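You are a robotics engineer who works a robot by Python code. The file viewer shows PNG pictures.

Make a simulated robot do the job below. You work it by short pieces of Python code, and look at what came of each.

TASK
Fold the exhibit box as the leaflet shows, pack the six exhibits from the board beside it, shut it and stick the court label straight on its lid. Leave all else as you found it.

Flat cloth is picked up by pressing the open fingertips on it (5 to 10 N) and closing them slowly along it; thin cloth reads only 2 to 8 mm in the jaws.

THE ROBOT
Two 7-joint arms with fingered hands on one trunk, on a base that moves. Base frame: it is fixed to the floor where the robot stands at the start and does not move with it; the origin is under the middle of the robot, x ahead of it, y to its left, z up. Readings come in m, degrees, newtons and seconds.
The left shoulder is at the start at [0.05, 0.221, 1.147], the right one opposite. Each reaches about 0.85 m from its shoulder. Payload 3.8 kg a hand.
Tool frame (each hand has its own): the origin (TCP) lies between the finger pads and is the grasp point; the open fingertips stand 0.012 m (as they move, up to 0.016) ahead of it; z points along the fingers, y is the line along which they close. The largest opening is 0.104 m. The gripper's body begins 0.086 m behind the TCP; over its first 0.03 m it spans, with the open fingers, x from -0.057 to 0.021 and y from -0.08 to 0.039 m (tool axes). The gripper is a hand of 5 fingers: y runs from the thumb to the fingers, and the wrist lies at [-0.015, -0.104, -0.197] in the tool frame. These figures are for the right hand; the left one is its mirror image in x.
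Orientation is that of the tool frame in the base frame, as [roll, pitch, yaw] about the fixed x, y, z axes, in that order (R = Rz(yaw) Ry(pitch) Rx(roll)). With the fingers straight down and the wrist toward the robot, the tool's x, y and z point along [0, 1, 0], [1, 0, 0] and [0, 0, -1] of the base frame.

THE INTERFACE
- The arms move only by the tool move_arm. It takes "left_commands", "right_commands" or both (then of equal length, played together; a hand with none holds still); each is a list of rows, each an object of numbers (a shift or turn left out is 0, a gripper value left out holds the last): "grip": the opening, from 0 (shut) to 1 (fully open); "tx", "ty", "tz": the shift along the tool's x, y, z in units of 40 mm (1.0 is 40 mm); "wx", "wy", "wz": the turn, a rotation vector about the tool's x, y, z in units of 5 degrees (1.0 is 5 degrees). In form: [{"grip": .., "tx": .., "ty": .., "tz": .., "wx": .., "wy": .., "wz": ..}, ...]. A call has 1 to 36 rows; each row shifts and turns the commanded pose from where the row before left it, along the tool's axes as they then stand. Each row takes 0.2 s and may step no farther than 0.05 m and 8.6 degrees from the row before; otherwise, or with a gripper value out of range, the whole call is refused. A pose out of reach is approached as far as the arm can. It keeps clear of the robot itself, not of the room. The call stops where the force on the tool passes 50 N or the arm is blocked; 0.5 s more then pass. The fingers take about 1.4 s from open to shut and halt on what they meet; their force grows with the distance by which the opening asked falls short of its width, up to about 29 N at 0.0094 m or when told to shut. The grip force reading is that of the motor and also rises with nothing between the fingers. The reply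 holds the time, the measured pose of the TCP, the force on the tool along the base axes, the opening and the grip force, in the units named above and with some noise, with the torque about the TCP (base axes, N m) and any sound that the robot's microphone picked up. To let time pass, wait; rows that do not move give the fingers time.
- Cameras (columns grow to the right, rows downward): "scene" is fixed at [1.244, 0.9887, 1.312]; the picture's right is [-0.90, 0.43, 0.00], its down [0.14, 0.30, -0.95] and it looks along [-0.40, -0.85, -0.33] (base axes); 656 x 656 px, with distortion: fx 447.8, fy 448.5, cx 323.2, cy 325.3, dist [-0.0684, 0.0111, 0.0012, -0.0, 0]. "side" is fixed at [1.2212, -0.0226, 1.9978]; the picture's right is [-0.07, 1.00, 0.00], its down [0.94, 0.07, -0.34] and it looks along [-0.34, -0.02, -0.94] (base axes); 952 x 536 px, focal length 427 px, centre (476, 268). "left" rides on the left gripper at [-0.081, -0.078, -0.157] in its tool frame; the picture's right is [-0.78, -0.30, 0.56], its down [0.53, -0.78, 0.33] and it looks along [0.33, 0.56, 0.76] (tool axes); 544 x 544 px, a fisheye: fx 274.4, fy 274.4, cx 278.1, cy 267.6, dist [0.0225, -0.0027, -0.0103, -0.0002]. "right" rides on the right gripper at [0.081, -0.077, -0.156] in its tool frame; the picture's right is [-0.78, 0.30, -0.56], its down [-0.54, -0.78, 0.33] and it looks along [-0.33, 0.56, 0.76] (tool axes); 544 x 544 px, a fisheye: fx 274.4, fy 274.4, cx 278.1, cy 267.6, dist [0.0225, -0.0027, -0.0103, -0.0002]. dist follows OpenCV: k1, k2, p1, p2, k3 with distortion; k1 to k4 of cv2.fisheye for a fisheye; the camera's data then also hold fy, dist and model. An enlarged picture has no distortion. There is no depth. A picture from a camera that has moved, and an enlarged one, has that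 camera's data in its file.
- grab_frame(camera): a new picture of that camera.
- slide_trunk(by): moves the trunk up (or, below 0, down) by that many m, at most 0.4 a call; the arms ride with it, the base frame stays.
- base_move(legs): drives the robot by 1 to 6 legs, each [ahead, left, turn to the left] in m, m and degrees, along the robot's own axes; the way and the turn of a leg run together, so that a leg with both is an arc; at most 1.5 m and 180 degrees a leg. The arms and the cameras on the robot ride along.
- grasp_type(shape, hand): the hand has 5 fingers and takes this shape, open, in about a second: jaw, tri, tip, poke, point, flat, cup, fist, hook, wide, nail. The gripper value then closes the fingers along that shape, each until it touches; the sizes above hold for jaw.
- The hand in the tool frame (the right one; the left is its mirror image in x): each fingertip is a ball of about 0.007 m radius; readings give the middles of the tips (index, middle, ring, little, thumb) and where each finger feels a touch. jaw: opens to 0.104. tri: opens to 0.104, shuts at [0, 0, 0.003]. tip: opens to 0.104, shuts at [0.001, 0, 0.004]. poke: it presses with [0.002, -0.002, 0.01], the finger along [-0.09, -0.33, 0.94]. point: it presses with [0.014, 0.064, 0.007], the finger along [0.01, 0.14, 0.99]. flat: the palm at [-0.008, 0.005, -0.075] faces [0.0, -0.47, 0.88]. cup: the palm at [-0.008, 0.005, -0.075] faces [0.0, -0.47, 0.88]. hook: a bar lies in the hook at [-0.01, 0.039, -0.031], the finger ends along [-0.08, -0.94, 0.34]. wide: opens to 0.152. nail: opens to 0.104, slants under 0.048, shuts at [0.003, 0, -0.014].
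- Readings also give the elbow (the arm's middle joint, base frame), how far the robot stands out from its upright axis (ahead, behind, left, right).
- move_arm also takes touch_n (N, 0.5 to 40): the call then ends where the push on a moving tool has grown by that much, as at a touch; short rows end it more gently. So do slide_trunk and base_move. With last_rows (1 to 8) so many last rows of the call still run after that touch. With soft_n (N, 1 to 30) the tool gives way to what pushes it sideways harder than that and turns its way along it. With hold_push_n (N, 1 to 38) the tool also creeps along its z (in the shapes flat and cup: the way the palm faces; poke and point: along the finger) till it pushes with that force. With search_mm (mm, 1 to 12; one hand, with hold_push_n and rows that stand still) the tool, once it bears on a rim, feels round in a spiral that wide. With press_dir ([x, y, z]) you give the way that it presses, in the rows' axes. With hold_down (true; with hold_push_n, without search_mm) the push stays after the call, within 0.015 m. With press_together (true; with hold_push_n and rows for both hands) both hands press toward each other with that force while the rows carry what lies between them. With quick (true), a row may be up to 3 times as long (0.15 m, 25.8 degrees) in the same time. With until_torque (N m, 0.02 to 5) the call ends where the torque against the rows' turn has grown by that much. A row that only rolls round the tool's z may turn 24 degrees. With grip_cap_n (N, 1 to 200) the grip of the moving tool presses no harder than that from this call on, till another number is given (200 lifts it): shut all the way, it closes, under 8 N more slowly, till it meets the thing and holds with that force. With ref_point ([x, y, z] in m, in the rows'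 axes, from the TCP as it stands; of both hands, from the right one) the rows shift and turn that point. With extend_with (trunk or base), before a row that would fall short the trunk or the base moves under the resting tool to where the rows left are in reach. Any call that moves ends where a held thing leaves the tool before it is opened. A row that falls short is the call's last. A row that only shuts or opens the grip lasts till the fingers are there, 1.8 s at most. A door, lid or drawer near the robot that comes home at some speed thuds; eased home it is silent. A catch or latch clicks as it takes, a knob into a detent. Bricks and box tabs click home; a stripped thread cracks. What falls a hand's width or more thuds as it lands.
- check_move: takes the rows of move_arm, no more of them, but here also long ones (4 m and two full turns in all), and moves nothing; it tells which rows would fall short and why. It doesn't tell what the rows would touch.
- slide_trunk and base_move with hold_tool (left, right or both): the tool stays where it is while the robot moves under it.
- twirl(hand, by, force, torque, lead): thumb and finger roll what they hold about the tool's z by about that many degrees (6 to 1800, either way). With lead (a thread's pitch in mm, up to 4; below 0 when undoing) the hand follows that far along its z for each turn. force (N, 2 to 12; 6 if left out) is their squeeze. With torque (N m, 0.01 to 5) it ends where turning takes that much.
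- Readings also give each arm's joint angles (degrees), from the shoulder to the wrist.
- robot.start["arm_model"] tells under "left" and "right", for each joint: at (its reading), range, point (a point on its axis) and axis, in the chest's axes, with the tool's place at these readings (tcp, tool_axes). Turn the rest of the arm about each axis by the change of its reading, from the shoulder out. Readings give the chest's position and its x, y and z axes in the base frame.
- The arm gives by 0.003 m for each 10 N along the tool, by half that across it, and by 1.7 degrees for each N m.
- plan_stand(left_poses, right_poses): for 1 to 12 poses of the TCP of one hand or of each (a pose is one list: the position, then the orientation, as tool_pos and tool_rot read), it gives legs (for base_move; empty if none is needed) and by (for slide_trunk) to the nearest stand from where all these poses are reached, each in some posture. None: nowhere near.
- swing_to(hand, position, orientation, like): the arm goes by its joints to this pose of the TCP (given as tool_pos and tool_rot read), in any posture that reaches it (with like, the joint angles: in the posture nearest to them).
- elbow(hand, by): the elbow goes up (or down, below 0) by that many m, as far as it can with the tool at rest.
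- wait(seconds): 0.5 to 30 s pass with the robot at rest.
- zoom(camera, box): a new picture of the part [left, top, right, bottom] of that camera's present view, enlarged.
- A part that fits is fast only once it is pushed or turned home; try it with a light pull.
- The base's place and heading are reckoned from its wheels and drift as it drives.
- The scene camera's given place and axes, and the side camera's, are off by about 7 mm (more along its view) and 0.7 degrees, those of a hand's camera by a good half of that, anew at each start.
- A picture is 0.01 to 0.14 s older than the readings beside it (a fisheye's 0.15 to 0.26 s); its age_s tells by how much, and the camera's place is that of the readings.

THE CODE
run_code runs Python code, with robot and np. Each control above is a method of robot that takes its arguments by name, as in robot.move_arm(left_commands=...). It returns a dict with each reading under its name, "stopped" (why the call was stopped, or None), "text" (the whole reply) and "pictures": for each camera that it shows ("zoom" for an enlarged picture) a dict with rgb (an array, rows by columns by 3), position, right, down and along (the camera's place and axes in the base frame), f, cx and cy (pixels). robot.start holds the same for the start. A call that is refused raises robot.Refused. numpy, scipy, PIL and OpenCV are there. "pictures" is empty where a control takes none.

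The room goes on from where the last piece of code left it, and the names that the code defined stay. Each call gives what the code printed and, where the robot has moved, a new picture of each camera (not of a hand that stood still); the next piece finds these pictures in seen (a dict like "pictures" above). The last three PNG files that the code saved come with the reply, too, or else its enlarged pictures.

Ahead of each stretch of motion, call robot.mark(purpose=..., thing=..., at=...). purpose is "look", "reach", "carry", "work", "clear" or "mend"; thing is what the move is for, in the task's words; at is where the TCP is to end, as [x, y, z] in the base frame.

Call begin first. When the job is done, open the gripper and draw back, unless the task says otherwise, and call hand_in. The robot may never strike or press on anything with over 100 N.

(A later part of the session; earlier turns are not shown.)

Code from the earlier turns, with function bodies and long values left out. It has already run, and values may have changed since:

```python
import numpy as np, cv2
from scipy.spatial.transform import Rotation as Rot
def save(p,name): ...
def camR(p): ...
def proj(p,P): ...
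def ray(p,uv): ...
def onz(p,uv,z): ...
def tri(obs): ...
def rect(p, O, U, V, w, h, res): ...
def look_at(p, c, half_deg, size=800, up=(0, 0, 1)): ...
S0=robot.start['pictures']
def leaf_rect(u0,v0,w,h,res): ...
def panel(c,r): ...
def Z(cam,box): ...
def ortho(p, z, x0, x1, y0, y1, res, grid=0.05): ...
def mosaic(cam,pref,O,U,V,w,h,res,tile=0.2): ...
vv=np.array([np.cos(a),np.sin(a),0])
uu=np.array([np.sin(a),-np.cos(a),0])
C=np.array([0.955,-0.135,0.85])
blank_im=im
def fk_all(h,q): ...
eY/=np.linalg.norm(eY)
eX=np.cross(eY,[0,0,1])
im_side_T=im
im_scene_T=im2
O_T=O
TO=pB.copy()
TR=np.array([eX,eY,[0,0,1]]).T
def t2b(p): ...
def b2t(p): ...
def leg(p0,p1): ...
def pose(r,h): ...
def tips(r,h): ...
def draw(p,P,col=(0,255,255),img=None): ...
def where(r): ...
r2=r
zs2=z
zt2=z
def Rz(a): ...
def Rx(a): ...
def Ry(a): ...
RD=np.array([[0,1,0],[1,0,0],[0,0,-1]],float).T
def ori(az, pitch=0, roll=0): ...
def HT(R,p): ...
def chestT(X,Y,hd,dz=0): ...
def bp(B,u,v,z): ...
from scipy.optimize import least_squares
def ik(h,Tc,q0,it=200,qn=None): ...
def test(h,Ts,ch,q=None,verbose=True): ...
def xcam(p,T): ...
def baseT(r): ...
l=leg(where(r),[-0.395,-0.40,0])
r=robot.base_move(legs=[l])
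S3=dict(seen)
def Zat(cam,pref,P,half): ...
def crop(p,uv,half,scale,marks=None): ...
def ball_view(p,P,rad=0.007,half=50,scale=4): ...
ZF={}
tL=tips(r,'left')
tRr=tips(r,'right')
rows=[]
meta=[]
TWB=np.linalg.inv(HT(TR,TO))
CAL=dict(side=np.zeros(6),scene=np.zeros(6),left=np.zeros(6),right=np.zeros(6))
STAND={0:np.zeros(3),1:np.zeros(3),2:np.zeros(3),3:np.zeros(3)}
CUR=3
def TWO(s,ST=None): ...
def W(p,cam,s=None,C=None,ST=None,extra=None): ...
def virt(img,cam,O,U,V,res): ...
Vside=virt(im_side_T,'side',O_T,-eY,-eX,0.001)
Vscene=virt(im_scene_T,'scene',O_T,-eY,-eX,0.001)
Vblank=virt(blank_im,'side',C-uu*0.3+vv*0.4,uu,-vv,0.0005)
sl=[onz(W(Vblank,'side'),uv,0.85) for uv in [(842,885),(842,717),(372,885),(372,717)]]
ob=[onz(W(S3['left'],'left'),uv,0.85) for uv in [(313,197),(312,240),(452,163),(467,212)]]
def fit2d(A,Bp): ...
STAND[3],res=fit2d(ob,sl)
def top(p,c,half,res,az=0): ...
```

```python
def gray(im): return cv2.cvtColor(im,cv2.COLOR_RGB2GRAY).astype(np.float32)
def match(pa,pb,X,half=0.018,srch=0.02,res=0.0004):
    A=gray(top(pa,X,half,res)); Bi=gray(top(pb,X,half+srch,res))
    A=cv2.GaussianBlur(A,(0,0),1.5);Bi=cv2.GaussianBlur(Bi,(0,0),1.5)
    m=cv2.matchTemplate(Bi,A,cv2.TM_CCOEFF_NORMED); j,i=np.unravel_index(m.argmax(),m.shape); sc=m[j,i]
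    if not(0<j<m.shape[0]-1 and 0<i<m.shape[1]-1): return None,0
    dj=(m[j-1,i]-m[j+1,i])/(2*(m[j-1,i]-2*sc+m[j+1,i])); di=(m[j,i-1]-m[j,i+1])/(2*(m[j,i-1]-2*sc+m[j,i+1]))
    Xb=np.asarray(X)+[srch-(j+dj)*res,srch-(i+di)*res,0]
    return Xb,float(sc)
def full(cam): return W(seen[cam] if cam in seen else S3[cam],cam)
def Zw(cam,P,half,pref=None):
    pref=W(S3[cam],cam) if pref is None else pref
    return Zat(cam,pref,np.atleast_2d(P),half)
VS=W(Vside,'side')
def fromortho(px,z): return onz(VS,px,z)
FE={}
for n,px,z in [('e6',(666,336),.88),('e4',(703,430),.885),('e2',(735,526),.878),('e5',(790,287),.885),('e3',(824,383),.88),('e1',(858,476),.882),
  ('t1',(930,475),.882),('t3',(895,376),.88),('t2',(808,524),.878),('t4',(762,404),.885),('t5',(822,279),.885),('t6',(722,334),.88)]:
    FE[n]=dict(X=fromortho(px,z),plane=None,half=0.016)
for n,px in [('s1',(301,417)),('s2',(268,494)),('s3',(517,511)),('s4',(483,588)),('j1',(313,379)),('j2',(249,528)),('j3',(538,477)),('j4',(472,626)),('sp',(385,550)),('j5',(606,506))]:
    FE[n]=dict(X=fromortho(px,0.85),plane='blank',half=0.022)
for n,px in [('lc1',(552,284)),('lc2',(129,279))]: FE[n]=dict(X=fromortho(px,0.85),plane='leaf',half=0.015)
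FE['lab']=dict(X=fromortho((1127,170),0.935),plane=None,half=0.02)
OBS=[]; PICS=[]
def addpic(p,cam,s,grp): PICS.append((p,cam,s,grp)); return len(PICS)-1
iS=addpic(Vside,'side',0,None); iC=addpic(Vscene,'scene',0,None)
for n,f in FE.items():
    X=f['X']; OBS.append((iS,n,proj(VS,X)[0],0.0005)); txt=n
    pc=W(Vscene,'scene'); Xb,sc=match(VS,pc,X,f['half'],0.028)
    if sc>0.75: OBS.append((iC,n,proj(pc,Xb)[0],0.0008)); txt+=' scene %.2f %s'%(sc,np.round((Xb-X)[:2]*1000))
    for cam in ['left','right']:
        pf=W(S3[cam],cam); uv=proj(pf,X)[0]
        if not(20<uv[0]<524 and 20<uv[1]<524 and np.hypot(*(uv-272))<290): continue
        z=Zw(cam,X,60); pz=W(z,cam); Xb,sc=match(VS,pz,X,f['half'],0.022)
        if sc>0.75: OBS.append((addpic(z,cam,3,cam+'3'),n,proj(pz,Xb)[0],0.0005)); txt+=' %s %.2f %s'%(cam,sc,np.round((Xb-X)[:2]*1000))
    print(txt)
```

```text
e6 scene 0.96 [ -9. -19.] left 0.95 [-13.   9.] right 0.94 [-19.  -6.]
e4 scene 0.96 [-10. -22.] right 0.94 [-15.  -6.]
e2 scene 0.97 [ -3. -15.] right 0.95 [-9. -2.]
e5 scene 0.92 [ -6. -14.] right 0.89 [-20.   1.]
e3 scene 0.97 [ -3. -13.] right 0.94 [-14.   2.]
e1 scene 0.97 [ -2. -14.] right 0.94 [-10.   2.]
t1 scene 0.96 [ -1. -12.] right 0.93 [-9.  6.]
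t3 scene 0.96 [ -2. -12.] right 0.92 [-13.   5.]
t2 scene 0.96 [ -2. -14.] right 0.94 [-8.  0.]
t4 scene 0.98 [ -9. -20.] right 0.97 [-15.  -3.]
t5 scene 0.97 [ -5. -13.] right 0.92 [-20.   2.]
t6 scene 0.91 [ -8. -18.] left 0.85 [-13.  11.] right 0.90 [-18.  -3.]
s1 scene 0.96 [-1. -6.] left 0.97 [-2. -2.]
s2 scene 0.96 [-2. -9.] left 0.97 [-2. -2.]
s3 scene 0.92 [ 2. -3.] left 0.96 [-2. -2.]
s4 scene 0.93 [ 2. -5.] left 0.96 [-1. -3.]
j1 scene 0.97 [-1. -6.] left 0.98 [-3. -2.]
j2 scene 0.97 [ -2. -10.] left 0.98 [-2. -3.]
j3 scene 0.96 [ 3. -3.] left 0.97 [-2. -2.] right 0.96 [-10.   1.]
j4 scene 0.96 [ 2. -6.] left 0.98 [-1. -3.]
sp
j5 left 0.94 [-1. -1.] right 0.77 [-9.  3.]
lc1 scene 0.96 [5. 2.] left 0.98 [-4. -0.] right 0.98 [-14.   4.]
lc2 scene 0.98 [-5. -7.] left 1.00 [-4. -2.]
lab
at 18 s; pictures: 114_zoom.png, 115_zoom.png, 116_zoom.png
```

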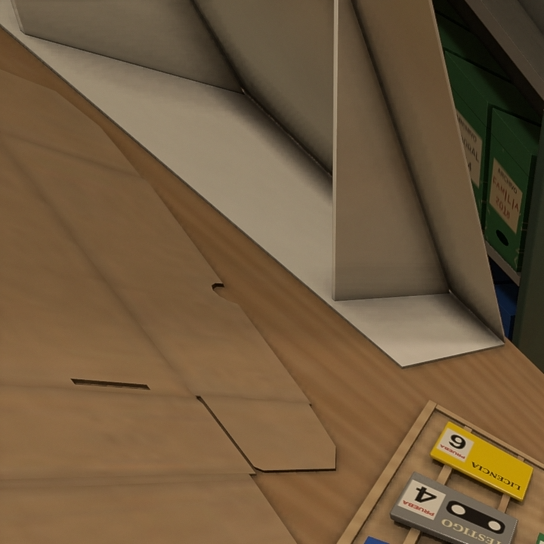

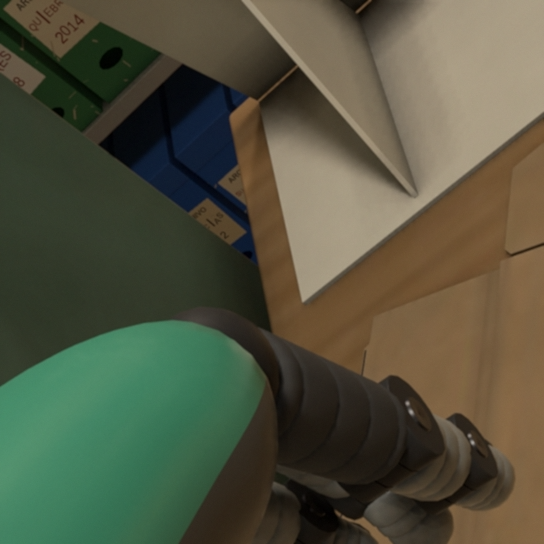

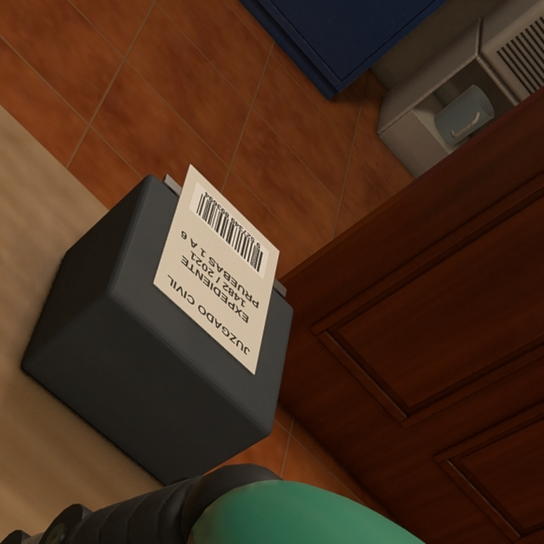

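```python
KN=[]  # (pic index, stand, point in odometry frame, uv, sigma)
def addk(z,cam,s,P,uv,sig): KN.append((addpic(z,cam,s,None),s,np.array(P),np.array(uv,float),sig))
addk(ZF['scL'],'scene',3,tL[4],(98,422),.001);addk(ZF['scL'],'scene',3,tL[0],(360,375),.001)
for i,uv in [(4,(137,416)),(0,(380,285)),(1,(434,303)),(2,(491,305))]: addk(ZF['scR'],'scene',3,tRr[i],uv,.001)
addk(ZF['sdR'],'side',3,tRr[0],(412,174),.001);addk(ZF['sdR'],'side',3,tRr[4],(560,446),.001)
addk(ZF['Li'],'left',3,tL[0],(175+288/2,177+92/2),.001);addk(ZF['Li'],'left',3,tL[1],(175+105/2,177+228/2),.001);addk(ZF['Lt'],'left',3,tL[4],(156+298/2,142+112/2),.0015)
addk(ZF['Ri'],'right',3,tRr[0],(173+162/2,178+243/2),.001);addk(ZF['Rt'],'right',3,tRr[4],(187+192/2,140+205/2),.0015)
t2=tips(r2,'left'); addk(zs2,'scene',2,t2[4],(244,578),.001); addk(zs2,'scene',2,t2[0],(490,491),.001); addk(zt2,'side',2,t2[4],(335,302),.001)
# left camera at the earlier stands
STAND[2]=np.array([-0.005,0.012,0.0]); 
PL={'blank':0.85,'leaf':0.85}
def solve(free=('side','scene','left','right'),stands=(2,3),show=True):
    names=[n for n in FE if sum(o[1]==n for o in OBS)>=2]; grps=sorted({p[3] for p in PICS if p[3]}); pls=list(PL)
    x0=np.concatenate([CAL[c] for c in free]+[STAND[s] for s in stands]+[FE[n]['X'] for n in names]+[np.zeros(6*len(grps)),[PL[k] for k in pls]])
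    def unpack(x):
        Cc=dict(CAL);ST=dict(STAND);k=0
        for c in free: Cc[c]=x[k:k+6];k+=6
        for s in stands: ST[s]=x[k:k+3];k+=3
        Xs={n:x[k+3*i:k+3*i+3] for i,n in enumerate(names)};k+=3*len(names)
        G={g:x[k+6*i:k+6*i+6] for i,g in enumerate(grps)};k+=6*len(grps)
        return Cc,ST,Xs,G,dict(zip(pls,x[k:]))
    def rr(p,X,uv):
        d=np.linalg.norm(X-p['position']); w=ray(p,uv); return np.cross(w,X-p['position'])
    def fun(x,parts=False):
        Cc,ST,Xs,G,P_=unpack(x); ps=[W(p,c,s,Cc,ST,G.get(g)) for p,c,s,g in PICS]
        a=[rr(ps[i],Xs[n],uv)/sg for i,n,uv,sg in OBS if n in Xs]
        b=[rr(ps[i],(TWO(s,ST)@np.r_[P,1])[:3],uv)/sg for i,s,P,uv,sg in KN]
        c=[Cc[k]/(np.r_[[.006]*3,[.009]*3] if k in('side','scene') else np.r_[[.004]*3,[.006]*3]) for k in free]
        c+=[G[g]/np.r_[[.0005]*3,[.002]*3] for g in grps]
        c+=[[(Xs[n][2]-P_[FE[n]['plane']])/0.0005] for n in names if FE[n]['plane']]
        c+=[ST[s]/[.2,.2,.2] for s in stands]
        if 'floor' in P_: c+=[[P_['floor']/0.002]]
        if parts: return a,b
        return np.concatenate(a+b+c)
    sol=least_squares(fun,x0,loss='soft_l1',x_scale=0.01,max_nfev=25)
    Cc,ST,Xs,G,P_=unpack(sol.x); CAL.update(Cc);STAND.update(ST);PL.update(P_)
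    for n in names: FE[n]['X']=Xs[n]
    a,b=fun(sol.x,True)
    if show:
        print('rms',np.sqrt(np.mean(np.square(a))),'tips',np.round(np.linalg.norm(b,axis=1),1),PL)
        for c in free: print(c,np.round(CAL[c][:3]*1000,1),np.round(np.degrees(CAL[c][3:]),2))
        for s in stands: print(s,np.round(STAND[s],4))
        print({g:np.round(np.degrees(G[g][3:]),2) for g in grps})
import time; t=time.time(); solve(); print(time.time()-t)
for n in FE: print(n,np.round(FE[n]['X'],4))
```

```text
rms 0.1326896783779959 tips [0.5 0.3 0.9 0.6 0.4 0.3 2.8 1.4 0.3 0.7 0.9 1.5 1.3 1.4 0.9 0.4] {'blank': np.float64(0.8507323809797955), 'leaf': np.float64(0.8511777723078828)}
side [-1.7  1.  -1.1] [-0.02  0.04  0.32]
scene [ 0.5 -0.7 -2.1] [-0.32 -0.38 -0.12]
left [-5.4  7.8  0.5] [ 0.13 -0.04 -0.27]
right [ 2.5 -1.9 -5.5] [-0.02  0.29  0.28]
2 [-0.074  -0.0088  0.0804]
3 [-0.0652 -0.0103  0.0696]
{'left3': array([ 0.03,  0.  , -0.03]), 'right3': array([-0.05,  0.13,  0.02])}
16.931520462036133
e6 [ 0.3095 -0.5603  0.8695]
e4 [ 0.2161 -0.5963  0.8734]
e2 [ 0.123  -0.629   0.8704]
e5 [ 0.3555 -0.6798  0.8758]
e3 [ 0.2633 -0.715   0.8717]
e1 [ 0.1718 -0.7481  0.8737]
t1 [ 0.1732 -0.8182  0.874 ]
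t3 [ 0.2706 -0.7845  0.8718]
t2 [ 0.1254 -0.7005  0.8706]
t4 [ 0.2417 -0.6538  0.8737]
t5 [ 0.3635 -0.7111  0.8758]
t6 [ 0.3118 -0.6153  0.8695]
s1 [ 0.2341 -0.2002  0.8507]
s2 [ 0.157  -0.1677  0.8507]
s3 [ 0.1412 -0.4166  0.8508]
s4 [ 0.0642 -0.383   0.8508]
j1 [ 0.2721 -0.212   0.8507]
j2 [ 0.1229 -0.149   0.8507]
j3 [ 0.1755 -0.4375  0.8506]
j4 [ 0.0263 -0.3723  0.8507]
sp [ 0.1   -0.285  0.85 ]
j5 [ 0.147  -0.5053  0.8507]
lc1 [ 0.3679 -0.45    0.8512]
lc2 [ 0.3706 -0.0279  0.8511]
lab [ 0.4339 -0.9747  0.935 ]
at 18 s; pictures: none, as the robot has not moved
```

```python
from scipy.spatial.transform import Slerp
from scipy.interpolate import BSpline
LAST={'r':r}
def PW(h,r=None): return TWO(CUR)@pose(LAST['r'] if r is None else r,h)
def tipsW(h,r=None):
    r=LAST['r'] if r is None else r; T=PW(h,r); return np.array(r[h+'_fingertips'])@T[:3,:3].T+T[:3,3]
def FW(h,r=None):
    r=LAST['r'] if r is None else r; return TWO(CUR)[:3,:3]@np.array(r[h+'_force'])
def chestW(r=None):
    r=LAST['r'] if r is None else r; return TWO(CUR)@HT(Rot.from_matrix(np.array(r['chest axes']).T).as_matrix(),r['chest position'])
def w2o(p): return [float(x) for x in (np.linalg.inv(TWO(CUR))@np.r_[p,1])[:3]]
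def mark(purpose,thing,p): robot.mark(purpose=purpose,thing=thing,at=w2o(p[:3,3] if np.ndim(p)==2 else p))
def interp(Ta,Tb,s):
    R=Ta[:3,:3]@Rot.from_rotvec(s*Rot.from_matrix(Ta[:3,:3].T@Tb[:3,:3]).as_rotvec()).as_matrix()
    return HT(R,Ta[:3,3]*(1-s)+Tb[:3,3]*s)
def dist(Ta,Tb): return np.linalg.norm(Ta[:3,3]-Tb[:3,3]),np.degrees(Rot.from_matrix(Ta[:3,:3].T@Tb[:3,:3]).magnitude())
def dense(keys,rnd=0.3):
    K=list(keys)
    if rnd and len(K)>2:
        for it in range(3):
            f=rnd if it==0 else 0.25; N=[K[0]]
            for i in range(len(K)-1):
                if i>0: N.append(interp(K[i],K[i+1],f))
                if i<len(K)-2: N.append(interp(K[i],K[i+1],1-f))
            N.append(K[-1]); K=N
    return K
def cost(K,step,ang): return np.r_[0,np.cumsum([max(d/step,a/ang)+1e-9 for d,a in (dist(K[i],K[i+1]) for i in range(len(K)-1))])]
def sample(K,n,step,ang,ease=True):
    c=cost(K,step,ang); s=np.arange(1,n+1)/n
    if ease and n>=5:
        w=np.ones(n); w[0]=0.6; w[-1]=0.4; w[-2]=0.75; s=np.cumsum(w)/w.sum()
    out=[]
    for x in s*c[-1]:
        i=min(np.searchsorted(c,x-1e-12)-1,len(K)-2); i=max(i,0); out.append(interp(K[i],K[i+1],(x-c[i])/(c[i+1]-c[i])))
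    return out
def torows(T0,Ts,grips=None):
    rows=[]
    for i,T in enumerate(Ts):
        D=np.linalg.inv(T0)@T; t=D[:3,3]/0.04; w=np.degrees(Rot.from_matrix(D[:3,:3]).as_rotvec())/5
        row=dict(tx=float(t[0]),ty=float(t[1]),tz=float(t[2]),wx=float(w[0]),wy=float(w[1]),wz=float(w[2]))
        if grips is not None and grips[i] is not None: row['grip']=float(np.clip(grips[i],0,1))
        rows.append(row); T0=T
    return rows
def plan(left=None,right=None,step=0.035,ang=7,rnd=0.3,n=None,ease=True,start=None):
    Ks={}; start=start or {}
    for h,k in (('left',left),('right',right)):
        if k is not None: Ks[h]=dense([start.get(h,PW(h))]+list(k),rnd)
    if n is None:
        n=int(np.ceil(max(cost(K,step,ang)[-1] for K in Ks.values())))
        n=max(n,1); n+=2 if (ease and n>=4) else 0
    return {h:(K[0],sample(K,n,step,ang,ease)) for h,K in Ks.items()}
def azel(T):
    R=T[:3,:3]; return np.round(Rot.from_matrix(R@RD.T).as_euler('ZXY',degrees=True)*[1,1,-1],1)
def rep(r,hs=('left','right')):
    print('t',r['time_s'],'stopped:',r['stopped'],{k:v for k,v in r.items() if k not in robot.start and 'mean' not in k})
    for h in hs:
        T=PW(h,r); print(' ',h,np.round(T[:3,3],4),'az,roll,pitch',azel(T),'F',np.round(FW(h,r),1),'gap',r[h+'_finger_gap'],'gf',r[h+'_gripper_force'],'q',np.round(r[h+'_joint angles']))
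def run(P,grip=None,hold=0,quiet=False,**kw):
    grip=grip or {}; R={}
    for h,(T0,Ts) in P.items():
        g=grip.get(h); n=len(Ts)
        gs=None if g is None else ([g]+[None]*(n-1) if np.isscalar(g) else list(g))
        R[h]=torows(T0,Ts,gs)+[dict(tx=0.0) for _ in range(hold)]
    n=len(next(iter(R.values()))); k=int(np.ceil(n/36)); m=int(np.ceil(n/k))
    for i in range(0,n,m):
        r=robot.move_arm(**{h+'_commands':v[i:i+m] for h,v in R.items()},**kw); LAST['r']=r
        if r['stopped']: break
    if not quiet: rep(r,list(P))
    return r
def chk(P):
    out=[]
    for h,(T0,Ts) in P.items():
        k=int(np.ceil(len(Ts)/36)); Ts2=Ts[::-1][::k][::-1]
        out.append(h+': '+robot.check_move(**{h+'_commands':torows(PW(h),Ts2)})['text'])
    print('\n'.join(out))
def shift(T,d): T=T.copy(); T[:3,3]+=d; return T
def at(R,p,off): return HT(R,np.asarray(p)-R@np.asarray(off))
# ---- box model (inner faces) ----
ANG=dict(F=0,K=0,FL=0,FR=0,KL=0,KR=0,SL=0,SR=0,PL=0,PR=0,RL=0,RR=0,L=0,DL=0,DR=0,T=0)  # L suffix = +u, R = -u
def hinge(p,az,a): return HT(Rz(az)@Ry(-a),[p[0],p[1],0])
def panels(B,A):
    P={}
    P['B']=(B,[(-.124,-.08),(.124,-.08),(.124,.08),(-.124,.08)])
    F=B@hinge((0,-.08),-90,A['F']); K=B@hinge((0,.08),90,A['K'])
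    P['F']=(F,[(0,-.121),(.0728,-.121),(.0728,.121),(0,.121)]); P['K']=(K,[(0,-.121),(.074,-.121),(.074,.121),(0,.121)])
    ear=[(0,.003),(.072,.003),(.075,.006),(.075,.055),(.05,.0675),(0,.071)]
    for n,Wl,s in (('FL',F,1),('FR',F,-1),('KL',K,-1),('KR',K,1)):
        P[n]=(Wl@hinge((0,.121*s),90*s,A[n]),[(x,-y*s) for x,y in ear])
    for n,s in (('L',1),('R',-1)):
        S=B@hinge((.124*s,0),90-90*s,A['S'+n]); P['S'+n]=(S,[(0,-.0808),(.074,-.0808),(.074,.0808),(0,.0808)])
        Sp=S@hinge((.074,0),0,A['P'+n]); P['P'+n]=(Sp,[(0,-.077),(.0065,-.077),(.0065,.077),(0,.077)])
        P['R'+n]=(Sp@hinge((.0065,0),0,A['R'+n]),[(0,-.077),(.0715,-.0735),(.0715,.0735),(0,.077)])
    L=K@hinge((.074,0),0,A['L']); P['L']=(L,[(0,-.1135),(.1555,-.1135),(.1555,.1135),(0,.1135)])
    du=[(0,.0025),(.012,.004),(.025,.012),(.04,.028),(.053,.048),(.064,.067),(.064,.126),(0,.148)]
    for n,s in (('DL',-1),('DR',1)): P[n]=(L@hinge((0,.1135*s),90*s,A[n]),[(x,-y*s) for x,y in du])
    P['T']=(L@hinge((.1555,0),0,A['T']),[(0,-.108),(.045,-.108),(.0605,-.1015),(.067,-.086),(.067,.086),(.0605,.1015),(.045,.108),(0,.108)])
    return P
def poly3(T,pl): return np.array([(T@[x,y,0,1])[:3] for x,y in pl])
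def overlay(p,B,A,which=None,img=None,col=(0,255,255)):
    im=(p['rgb'] if img is None else img).copy()
    for n,(T,pl) in panels(B,A).items():
        if which and n not in which: continue
        Q=poly3(T,pl); Q=np.vstack([Q,Q[:1]])
        D=np.vstack([np.linspace(Q[i],Q[i+1],max(2,int(np.linalg.norm(Q[i+1]-Q[i])/0.006))) for i in range(len(Q)-1)])
        for u in proj(p,D):
            if abs(u).max()<3000: cv2.circle(im,(int(round(u[0])),int(round(u[1]))),1,col,-1)
    return im
c=np.mean([FE[k]['X'] for k in('s1','s2','s3','s4')],0); d=FE['s1']['X']+FE['s2']['X']-FE['s3']['X']-FE['s4']['X']
BX=HT(Rz(np.degrees(np.arctan2(d[1],d[0]))),c); print(c,np.degrees(np.arctan2(d[1],d[0])),np.linalg.norm(d)/2)
save(overlay(W(Vblank,'side'),BX,ANG),'a.png')
print(np.round(chestW(),3)); rep(r)
```

```text
[ 0.14911054 -0.29189109  0.85076709] 66.73302952430791 0.23491939939359469
[[ 0.989 -0.048  0.141 -0.411]
 [ 0.047  0.999  0.009 -0.426]
 [-0.141 -0.002  0.99   1.152]
 [ 0.     0.     0.     1.   ]]
t 17.9 stopped: None {}
  left [-0.0171 -0.1801  1.0357] az,roll,pitch [ 2.7 -0.3 -0.1] F [-0.4 -0.2 -1.4] gap 0.104 gf 0.0 q [  45.   55.  -13.  138.   57. -108.   47.]
  right [ 0.0571 -0.8803  1.0396] az,roll,pitch [ 2.7 -0.2 -0. ] F [0.2 0.1 0.1] gap 0.1039 gf 0.2 q [ -1.  74.  36. 108.  76. -83.   8.]
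at 18 s; pictures: a.png
```

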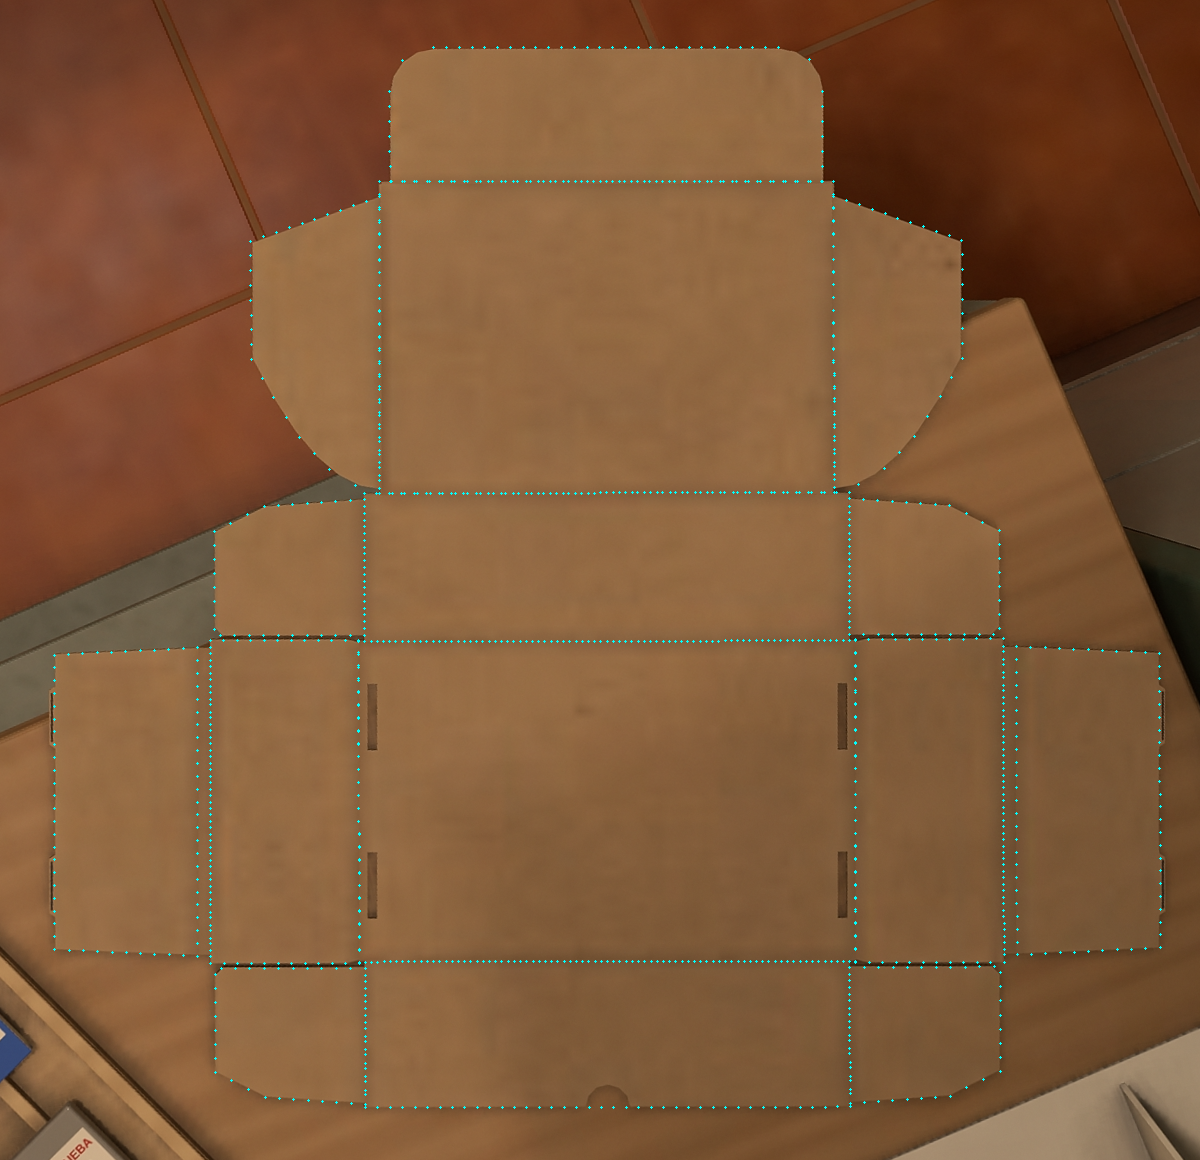

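```python
ZB=BX[2,3]
TLh=HT(ori(-80),bp(BX,-0.008,0.028,0.011+0.012))
TRl=HT(ori(10),bp(BX,-0.05,-0.170,0.010+0.012))
P=plan(left=[shift(interp(PW('left'),TLh,0.8),[0,0,0.06]),TLh],right=[HT(ori(10),[0.2,-0.58,1.0]),shift(TRl,[0,-0.01,0.05]),TRl])
chk(P)
mark('reach','exhibit box front wall',TRl)
r=robot.grasp_type(shape='poke',hand='right'); LAST['r']=r; print(r['right_fingertips'],r['right_finger_gap'])
r=run(P,grip={'left':0.0}); print(r['right_fingertips'],r['left_fingertips'])
print(np.round([(np.linalg.inv(BX)@np.r_[p,1])[:3] for p in tipsW('right')],4))
```

```text
left: every row is in reach
left fingertips at the last pose, as now bent (base frame): [[0.919, -0.088, 0.871], [0.903, -0.094, 0.87], [0.887, -0.1, 0.874], [0.874, -0.108, 0.893], [0.96, -0.197, 0.873]]
right: every row is in reach
right fingertips at the last pose, as now bent (base frame): [[0.7, -0.099, 0.871], [0.692, -0.084, 0.869], [0.685, -0.068, 0.873], [0.681, -0.054, 0.892], [0.804, -0.046, 0.872]]
[[0.0027, 0.0072, 0.0054], [-0.01, -0.0034, -0.0408], [-0.0249, -0.0066, -0.052], [-0.0377, -0.0089, -0.0569], [0.0116, 0.0016, -0.0363]] 0.0
t 24.9 stopped: None {"left joints allow a turn about the tool's z of": [120.0, -130.0], "right joints allow a turn about the tool's z of": [40.0, -40.0]}
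  left [ 0.1194 -0.29    0.8736] az,roll,pitch [-79.9   0.   -0.2] F [-1.   0.5 -0.5] gap 0.0 gf 28.5 q [ 56.  30. -37.  82.  78. -85. -51.]
  right [ 0.2849 -0.406   0.8733] az,roll,pitch [10.  0.  0.] F [ 0.1 -0.5 -0.2] gap 0.0 gf 0.1 q [ 74.   2. -52.  48.  30. -65.  30.]
[[0.0015, 0.0011, 0.0031], [-0.0086, -0.0043, -0.0469], [-0.0252, -0.0081, -0.0559], [-0.0364, -0.0091, -0.0611], [0.006, -0.0031, -0.0408]] [[-0.0023, 0.0062, 0.0048], [0.012, 0.0015, 0.0035], [0.0273, 0.0043, 0.0007], [0.0434, 0.0056, -0.0121], [0.0015, -0.0011, 0.001]]
[[-0.0493 -0.1699  0.0194]
 [-0.0607 -0.1709  0.0694]
 [-0.0767 -0.1769  0.0784]
 [-0.0866 -0.1822  0.0836]
 [-0.0479 -0.1639  0.0633]]
at 25 s; pictures: scene, right, left, side
```

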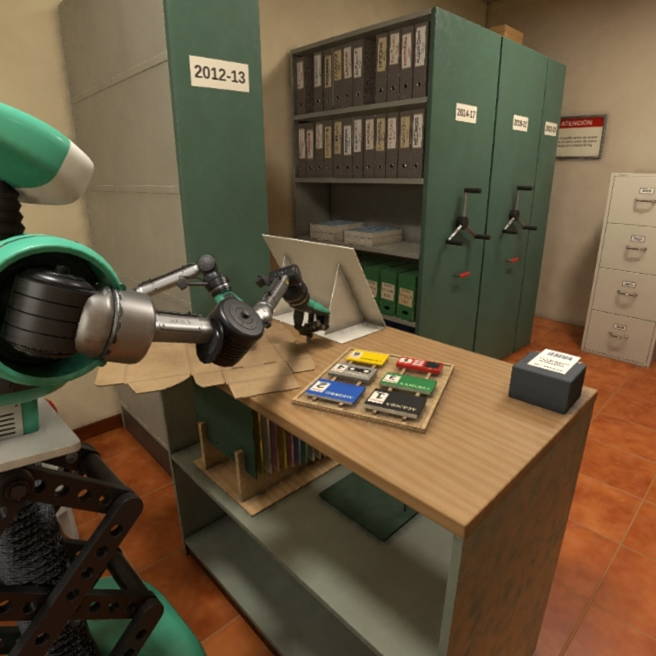

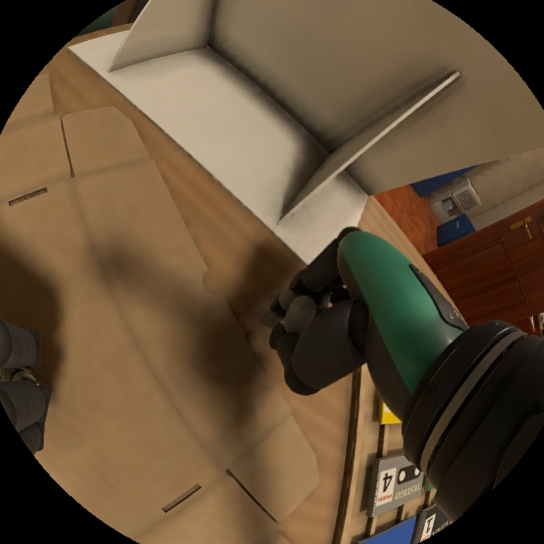

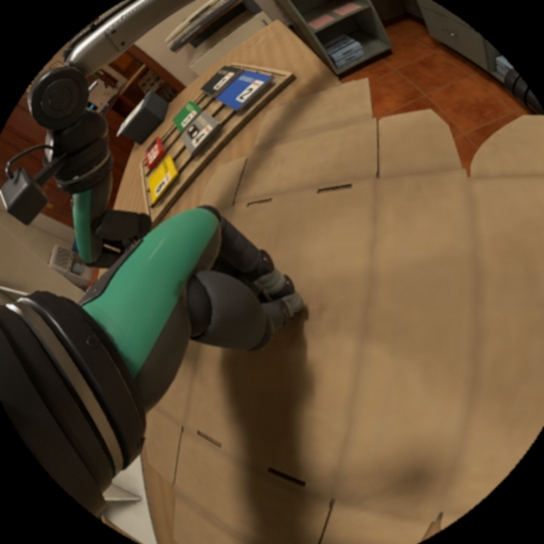

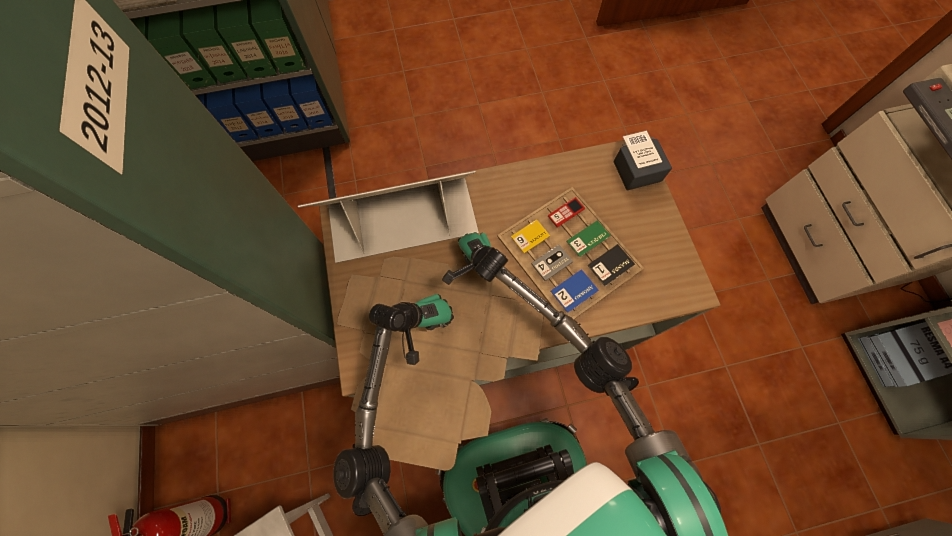

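```python
def inB(P,B=None):
    B=BX if B is None else B; return (np.atleast_2d(P)-B[:3,3])@B[:3,:3]
def rel(h,d,n=1,hold=0,grip=None,**kw):
    # straight relative move, d in the table frame
    t=PW(h)[:3,:3].T@np.asarray(d,float)/n/0.04
    rows=[dict(tx=float(t[0]),ty=float(t[1]),tz=float(t[2])) for _ in range(n)]+[dict(tx=0.0) for _ in range(hold)]
    if grip is not None: rows[0]['grip']=grip
    r=robot.move_arm(**{h+'_commands':rows},**kw); LAST['r']=r; rep(r,[h]); return r
imA=overlay(W(seen['right'],'right'),BX,ANG); imB=overlay(W(seen['left'],'left'),BX,ANG)
mark('work','exhibit box bottom',bp(BX,-0.008,0.028,0.011))
r=rel('left',[0,0,-0.018],n=6,touch_n=3); print(np.round(inB(tipsW('left')),4))
r=rel('left',[0,0,0],n=5,hold_push_n=22,hold_down=True); print(np.round(inB(tipsW('left')),4))
mark('reach','exhibit box front wall',bp(BX,-0.05,-0.17,0.007))
r=rel('right',[0,0,-0.021],n=8,touch_n=2); print(np.round(inB(tipsW('right'))[0],4)); print(r['text'])
save(np.hstack([imA,imB]),'a.png')
```

```text
t 26.5 stopped: stopped in row 5 (left hand): the force on the tool changed by as much as was asked; the commanded pose now lies on the row's line, as far along as the tool got {"left joints allow a turn about the tool's z of": [110.0, -130.0], 'stopped in row 5 (left hand)': "the force on the tool changed by as much as was asked; the commanded pose now lies on the row's line, as far along as the tool got"}
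  left [ 0.121  -0.2905  0.8645] az,roll,pitch [-79.9   0.   -0.2] F [ 0.  -0.7  0.6] gap 0.0 gf 29.2 q [ 55.  29. -37.  82.  77. -84. -51.]
[[-0.0164  0.0289  0.0102]
 [-0.0058  0.0173  0.0108]
 [ 0.0016  0.0012  0.013 ]
 [ 0.0093 -0.013   0.0258]
 [-0.0105  0.0246  0.0142]]
t 27.6 stopped: None {'left_still pressing with': 22, "left joints allow a turn about the tool's z of": [90.0, -130.0]}
  left [ 0.1206 -0.2918  0.8633] az,roll,pitch [-79.9   0.1   0.4] F [-1.2 -0.  21.3] gap 0.0 gf 29.1 q [ 55.  29. -37.  81.  78. -84. -52.]
[[-0.0172  0.0297  0.0087]
 [-0.0055  0.0161  0.0105]
 [ 0.0002  0.0011  0.0119]
 [ 0.008  -0.013   0.0247]
 [-0.0119  0.0245  0.013 ]]
t 29.5 stopped: stopped in row 7 (right hand): the force on the tool changed by as much as was asked; the commanded pose now lies on the row's line, as far along as the tool got {'left_still pressing with': 22, "right joints allow a turn about the tool's z of": [40.0, -40.0], 'stopped in row 7 (right hand)': "the force on the tool changed by as much as was asked; the commanded pose now lies on the row's line, as far along as the tool got"}
  right [ 0.2851 -0.4066  0.8609] az,roll,pitch [10.   0.   0.1] F [-0.4 -0.1 -0.6] gap 0.0 gf 0.1 q [ 73.   2. -53.  47.  30. -64.  30.]
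[-0.0501 -0.1675  0.0076]
time_s: 29.5
left_tool_pos: [0.9363, -0.1424, 0.8633]
left_tool_rot: [179.6, -0.1, -156.2]
left_force: [0.6, 0.3, 20.3]
left_still pressing with: 22
left_ft_torque: [0.16, -0.14, -0.01]
left_finger_gap: 0.0
left_gripper_force: 29.0
left_shape: jaw
left_fingertips: [[-0.0062, 0.0031, 0.0038], [0.0116, 0.0008, 0.0021], [0.0273, 0.0043, 0.0007], [0.0434, 0.0056, -0.0121], [0.0011, 0.0015, -0.0005]]
left_joint angles: [55.1, 29.2, -37.1, 81.2, 77.6, -83.8, -52.0]
left_elbow: [1.2816, -0.291, 0.9824]
right_tool_pos: [0.7494, -0.0698, 0.8609]
right_tool_rot: [179.9, 0.0, -66.3]
right_force: [0.4, 0.2, -0.6]
right_ft_torque: [0.0, 0.04, -0.03]
right_finger_gap: 0.0
right_gripper_force: 0.1
right_shape: poke
right_fingertips: [[0.0028, -0.0014, 0.0025], [-0.0086, -0.0043, -0.0469], [-0.0252, -0.0081, -0.0559], [-0.0364, -0.0091, -0.0611], [0.006, -0.0031, -0.0408]]
right_joint angles: [73.3, 1.8, -52.6, 47.2, 29.5, -63.7, 30.4]
right_elbow: [1.0638, 0.2265, 1.0406]
right joints allow a turn about the tool's z of: [40.0, -40.0]
trunk travel left (down, up): [-0.225, 0.231]
robot x, y, heading: [1.433, 0.1212, -163.6]
stands out: [0.751, 0.37, 0.426, 0.358]
chest position: [1.4231, 0.1172, 1.1533]
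chest axes: [[-0.9499, -0.2801, -0.1389], [0.2827, -0.9592, 0.0004], [-0.1334, -0.0389, 0.9903]]
stopped in row 7 (right hand): the force on the tool changed by as much as was asked; the commanded pose now lies on the row's line, as far along as the tool got
at 30 s; pictures: scene, right, left, side, a.png
```

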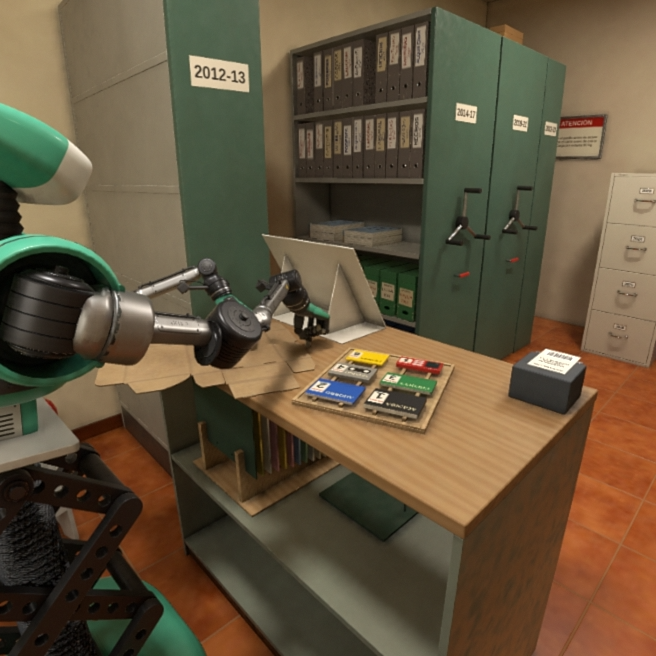

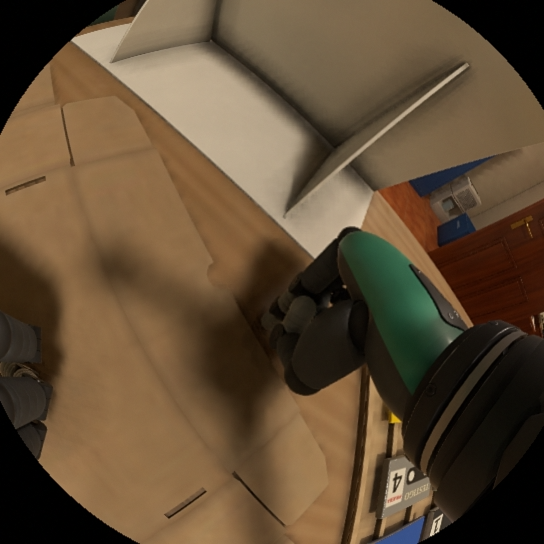

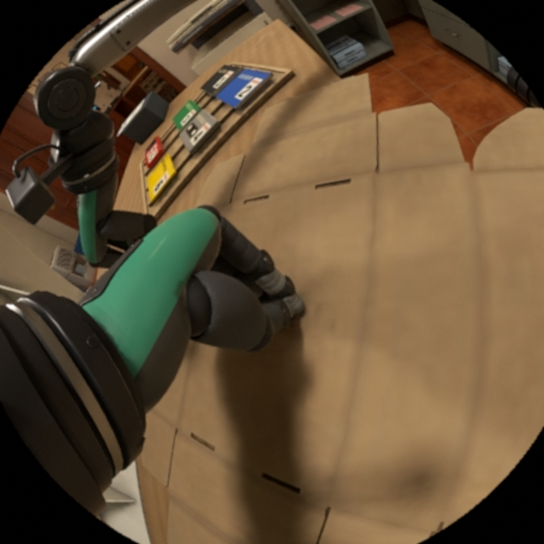

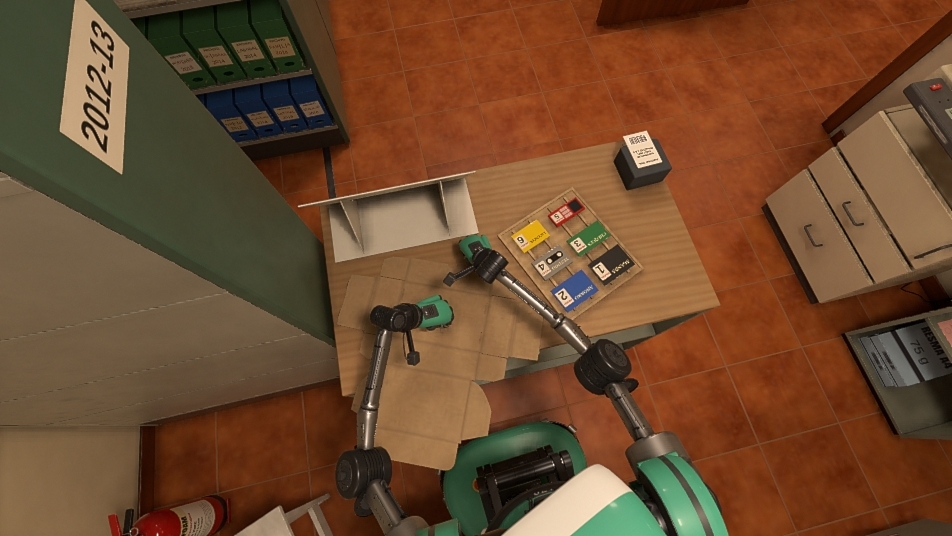

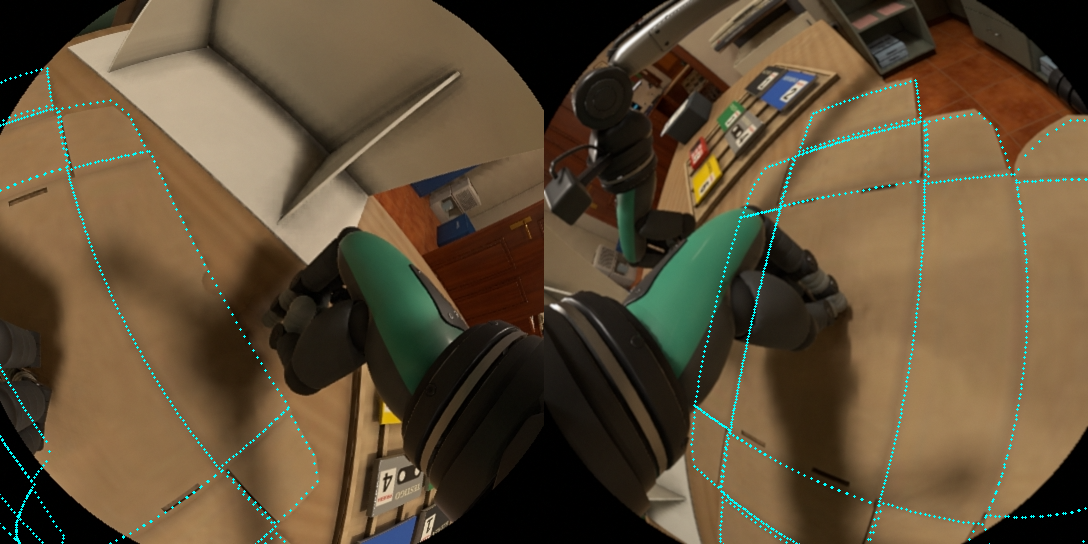

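```python
def addviews(tag,names,cams=('left','right'),thr=0.85):
    ref=W(Vside,'side')
    for cam in cams:
        pf=W(seen[cam],cam)
        for n in names:
            X=FE[n]['X']; uv=proj(pf,X)[0]
            if not(15<uv[0]<529 and 15<uv[1]<529 and np.hypot(*(uv-272))<300): continue
            # keep the reference sighting fixed
            X0=onz(ref,[o[2] for o in OBS if o[0]==iS and o[1]==n][0],X[2])
            z=Zat(cam,pf,np.atleast_2d(X),60); pz=W(z,cam); Xb,sc=match(ref,pz,X0,FE[n]['half'],0.012)
            if sc>thr: OBS.append((addpic(z,cam,CUR,cam+tag),n,proj(pz,Xb)[0],0.0005)); print(cam,n,'%.2f'%sc,np.round((Xb-X0)[:2]*1000,1))
addviews('4',['s1','s2','s3','s4','j1','j2','j3','j4','lc1','lc2','e6','e4','e2','t6'])
```

```text
left s1 0.97 [ 3.6 -1.3]
left s3 0.89 [ 1.4 -3.7]
left s4 0.92 [ 0.9 -3.5]
left j1 0.96 [ 3.9 -1.4]
left j4 0.97 [ 0.7 -3. ]
left e6 0.97 [ 2.9 -4.4]
left e4 0.98 [ 2.3 -5. ]
left e2 0.98 [ 1.4 -5.2]
left t6 0.87 [ 2.5 -4.3]
right s1 0.97 [ -0.6 -10.3]
right s3 0.85 [ 1.4 -6.7]
right j1 0.99 [ -1.2 -10. ]
right e4 0.97 [ 0.6 -1.2]
at 30 s; pictures: 144_zoom.png, 145_zoom.png, 146_zoom.png
```

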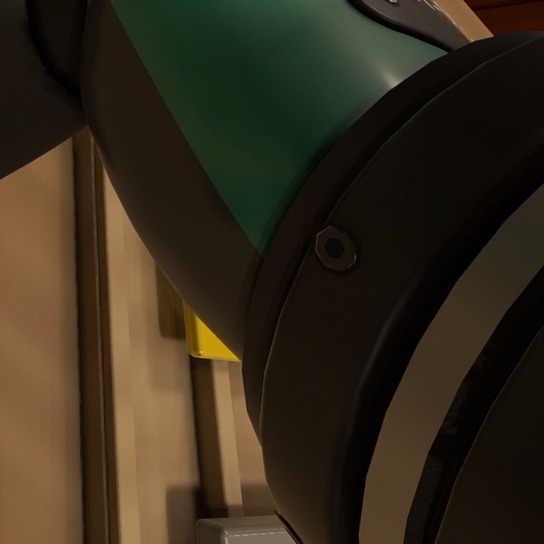

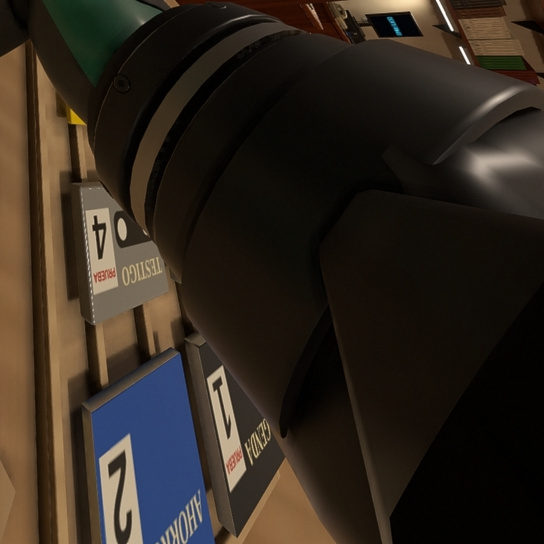

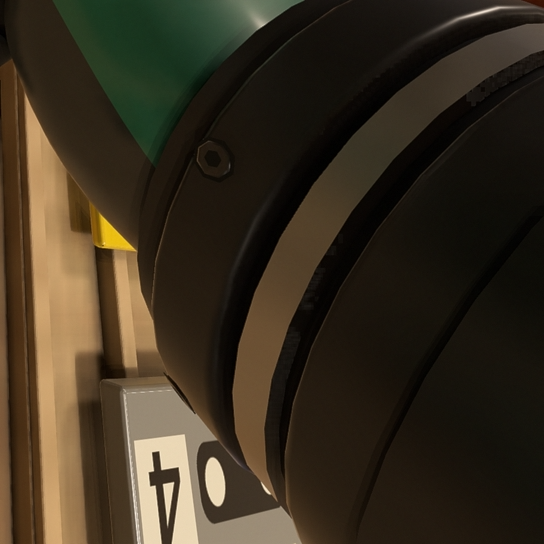

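```python
def solve(free=('side','scene','left','right'),stands=(2,3),show=True,link=()):
    names=[n for n in FE if sum(o[1]==n for o in OBS)>=2]; grps=sorted({p[3] for p in PICS if p[3]}); pls=list(PL)
    x0=np.concatenate([CAL[c] for c in free]+[STAND[s] for s in stands]+[FE[n]['X'] for n in names]+[np.zeros(6*len(grps)),[PL[k] for k in pls]])
    ob=[o for o in OBS if o[1] in names]; ni={n:i for i,n in enumerate(names)}
    # group sightings by camera pose
    keyof=lambda i:(PICS[i][1],PICS[i][2],PICS[i][3],tuple(np.round(PICS[i][0]['position'],5)))
    keys=sorted({keyof(o[0]) for o in ob}|{keyof(k[0]) for k in KN},key=str); ki={k:i for i,k in enumerate(keys)}
    rp={keyof(i):PICS[i][0] for i in range(len(PICS))}
    def loc(i,uv): return camR(rp[keyof(i)])@ray(PICS[i][0],uv)
    oi=np.array([ki[keyof(o[0])] for o in ob]); ow=np.array([loc(o[0],o[2]) for o in ob]); on=np.array([ni[o[1]] for o in ob]); osg=np.array([o[3] for o in ob])
    kk=np.array([ki[keyof(k[0])] for k in KN]); kw=np.array([loc(k[0],k[3]) for k in KN]); ksg=np.array([k[4] for k in KN])
    def unpack(x):
        Cc=dict(CAL);ST=dict(STAND);k=0
        for c in free: Cc[c]=x[k:k+6];k+=6
        for s in stands: ST[s]=x[k:k+3];k+=3
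        Xs=x[k:k+3*len(names)].reshape(-1,3);k+=3*len(names)
        G={g:x[k+6*i:k+6*i+6] for i,g in enumerate(grps)};k+=6*len(grps)
        return Cc,ST,Xs,G,dict(zip(pls,x[k:]))
    def fun(x,parts=False):
        Cc,ST,Xs,G,P_=unpack(x); ps=[W(rp[k],k[0],k[1],Cc,ST,G.get(k[2])) for k in keys]
        Rs=np.array([camR(p).T for p in ps]); Os=np.array([p['position'] for p in ps]); Tw={s:TWO(s,ST) for s in ST}
        a=np.cross(np.einsum('nij,nj->ni',Rs[oi],ow),Xs[on]-Os[oi])/osg[:,None]
        Pk=np.array([(Tw[k[1]]@np.r_[k[2],1])[:3] for k in KN])
        b=np.cross(np.einsum('nij,nj->ni',Rs[kk],kw),Pk-Os[kk])/ksg[:,None]
        c=[Cc[k]/(np.r_[[.006]*3,[.009]*3] if k in('side','scene') else np.r_[[.004]*3,[.006]*3]) for k in free]
        c+=[G[g]/np.r_[[.0005]*3,[.002]*3] for g in grps]
        c+=[[(Xs[ni[n]][2]-P_[FE[n]['plane']])/0.0005] for n in names if FE[n]['plane']]
        c+=[ST[s]/[.2,.2,.2] for s in stands]+[[(P_['blank']-0.853)/0.0005]]
        if parts: return a,b
        return np.concatenate([a.ravel(),b.ravel()]+c)
    sol=least_squares(fun,x0,loss='soft_l1',x_scale=0.01,max_nfev=25)
    Cc,ST,Xs,G,P_=unpack(sol.x); CAL.update(Cc);STAND.update(ST);PL.update(P_)
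    for n in names: FE[n]['X']=Xs[ni[n]]
    a,b=fun(sol.x,True)
    if show:
        print('rms',np.sqrt(np.mean(np.square(a))),'max',np.abs(a).max(),'tips',np.round(np.linalg.norm(b,axis=1),1),PL)
        for c in free: print(c,np.round(CAL[c][:3]*1000,1),np.round(np.degrees(CAL[c][3:]),2))
        for s in stands: print(s,np.round(STAND[s],4))
        print({g:(np.round(G[g][:3]*1000,1),np.round(np.degrees(G[g][3:]),2)) for g in grps})
STAND[4]=STAND[3].copy(); CUR=4
PICS=[(p,c,4,g) if g in('left4','right4') else (p,c,s,g) for p,c,s,g in PICS]
solve(stands=(2,3,4))
c=np.mean([FE[k]['X'] for k in('s1','s2','s3','s4')],0); d=FE['s1']['X']+FE['s2']['X']-FE['s3']['X']-FE['s4']['X']
BX=HT(Rz(np.degrees(np.arctan2(d[1],d[0]))),c); print(c,np.degrees(np.arctan2(d[1],d[0])),np.linalg.norm(d)/2)
print(np.round(inB(tipsW('right'))[0],4))
z=Zat('right',W(seen['right'],'right'),tipsW('right')[:1],70); zz=W(z,'right')
save(overlay(zz,BX,ANG,img=draw(zz,tipsW('right')[:1])),'a.png')
```

```text
rms 0.17528211116133188 max 0.5910101477886454 tips [0.7 0.7 0.5 0.8 0.2 0.7 3.3 2.3 0.7 1.  0.4 1.4 0.9 0.6 0.4 0.5] {'blank': np.float64(0.8512106435981348), 'leaf': np.float64(0.8513718815389933)}
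side [-0.7 -0.9 -3.3] [0.13 0.19 0.25]
scene [ 0.6  0.8 -1.8] [-0.32 -0.35 -0.19]
left [-5.5  7.9  2.5] [ 0.3   0.01 -0.26]
right [ 1.9 -4.6 -8.5] [-0.31  0.4   0.34]
2 [-0.0707 -0.0089  0.0772]
3 [-0.0649 -0.0125  0.0701]
4 [-0.0652 -0.0085  0.0713]
{'left3': (array([-0.1,  0. , -0.4]), array([ 0.02, -0.  , -0.02])), 'left4': (array([ 0.2, -0.4,  0.5]), array([ 0.11,  0.03, -0.  ])), 'right3': (array([0.7, 0.6, 0.2]), array([-0.09,  0.19, -0.05])), 'right4': (array([-0.1, -1.1, -0.3]), array([ 0.06, -0.01,  0.08]))}
[ 0.15011179 -0.29408363  0.85120831] 66.68387085694344 0.23437222790369955
[-0.0459 -0.1654  0.0072]
at 30 s; pictures: a.png
```

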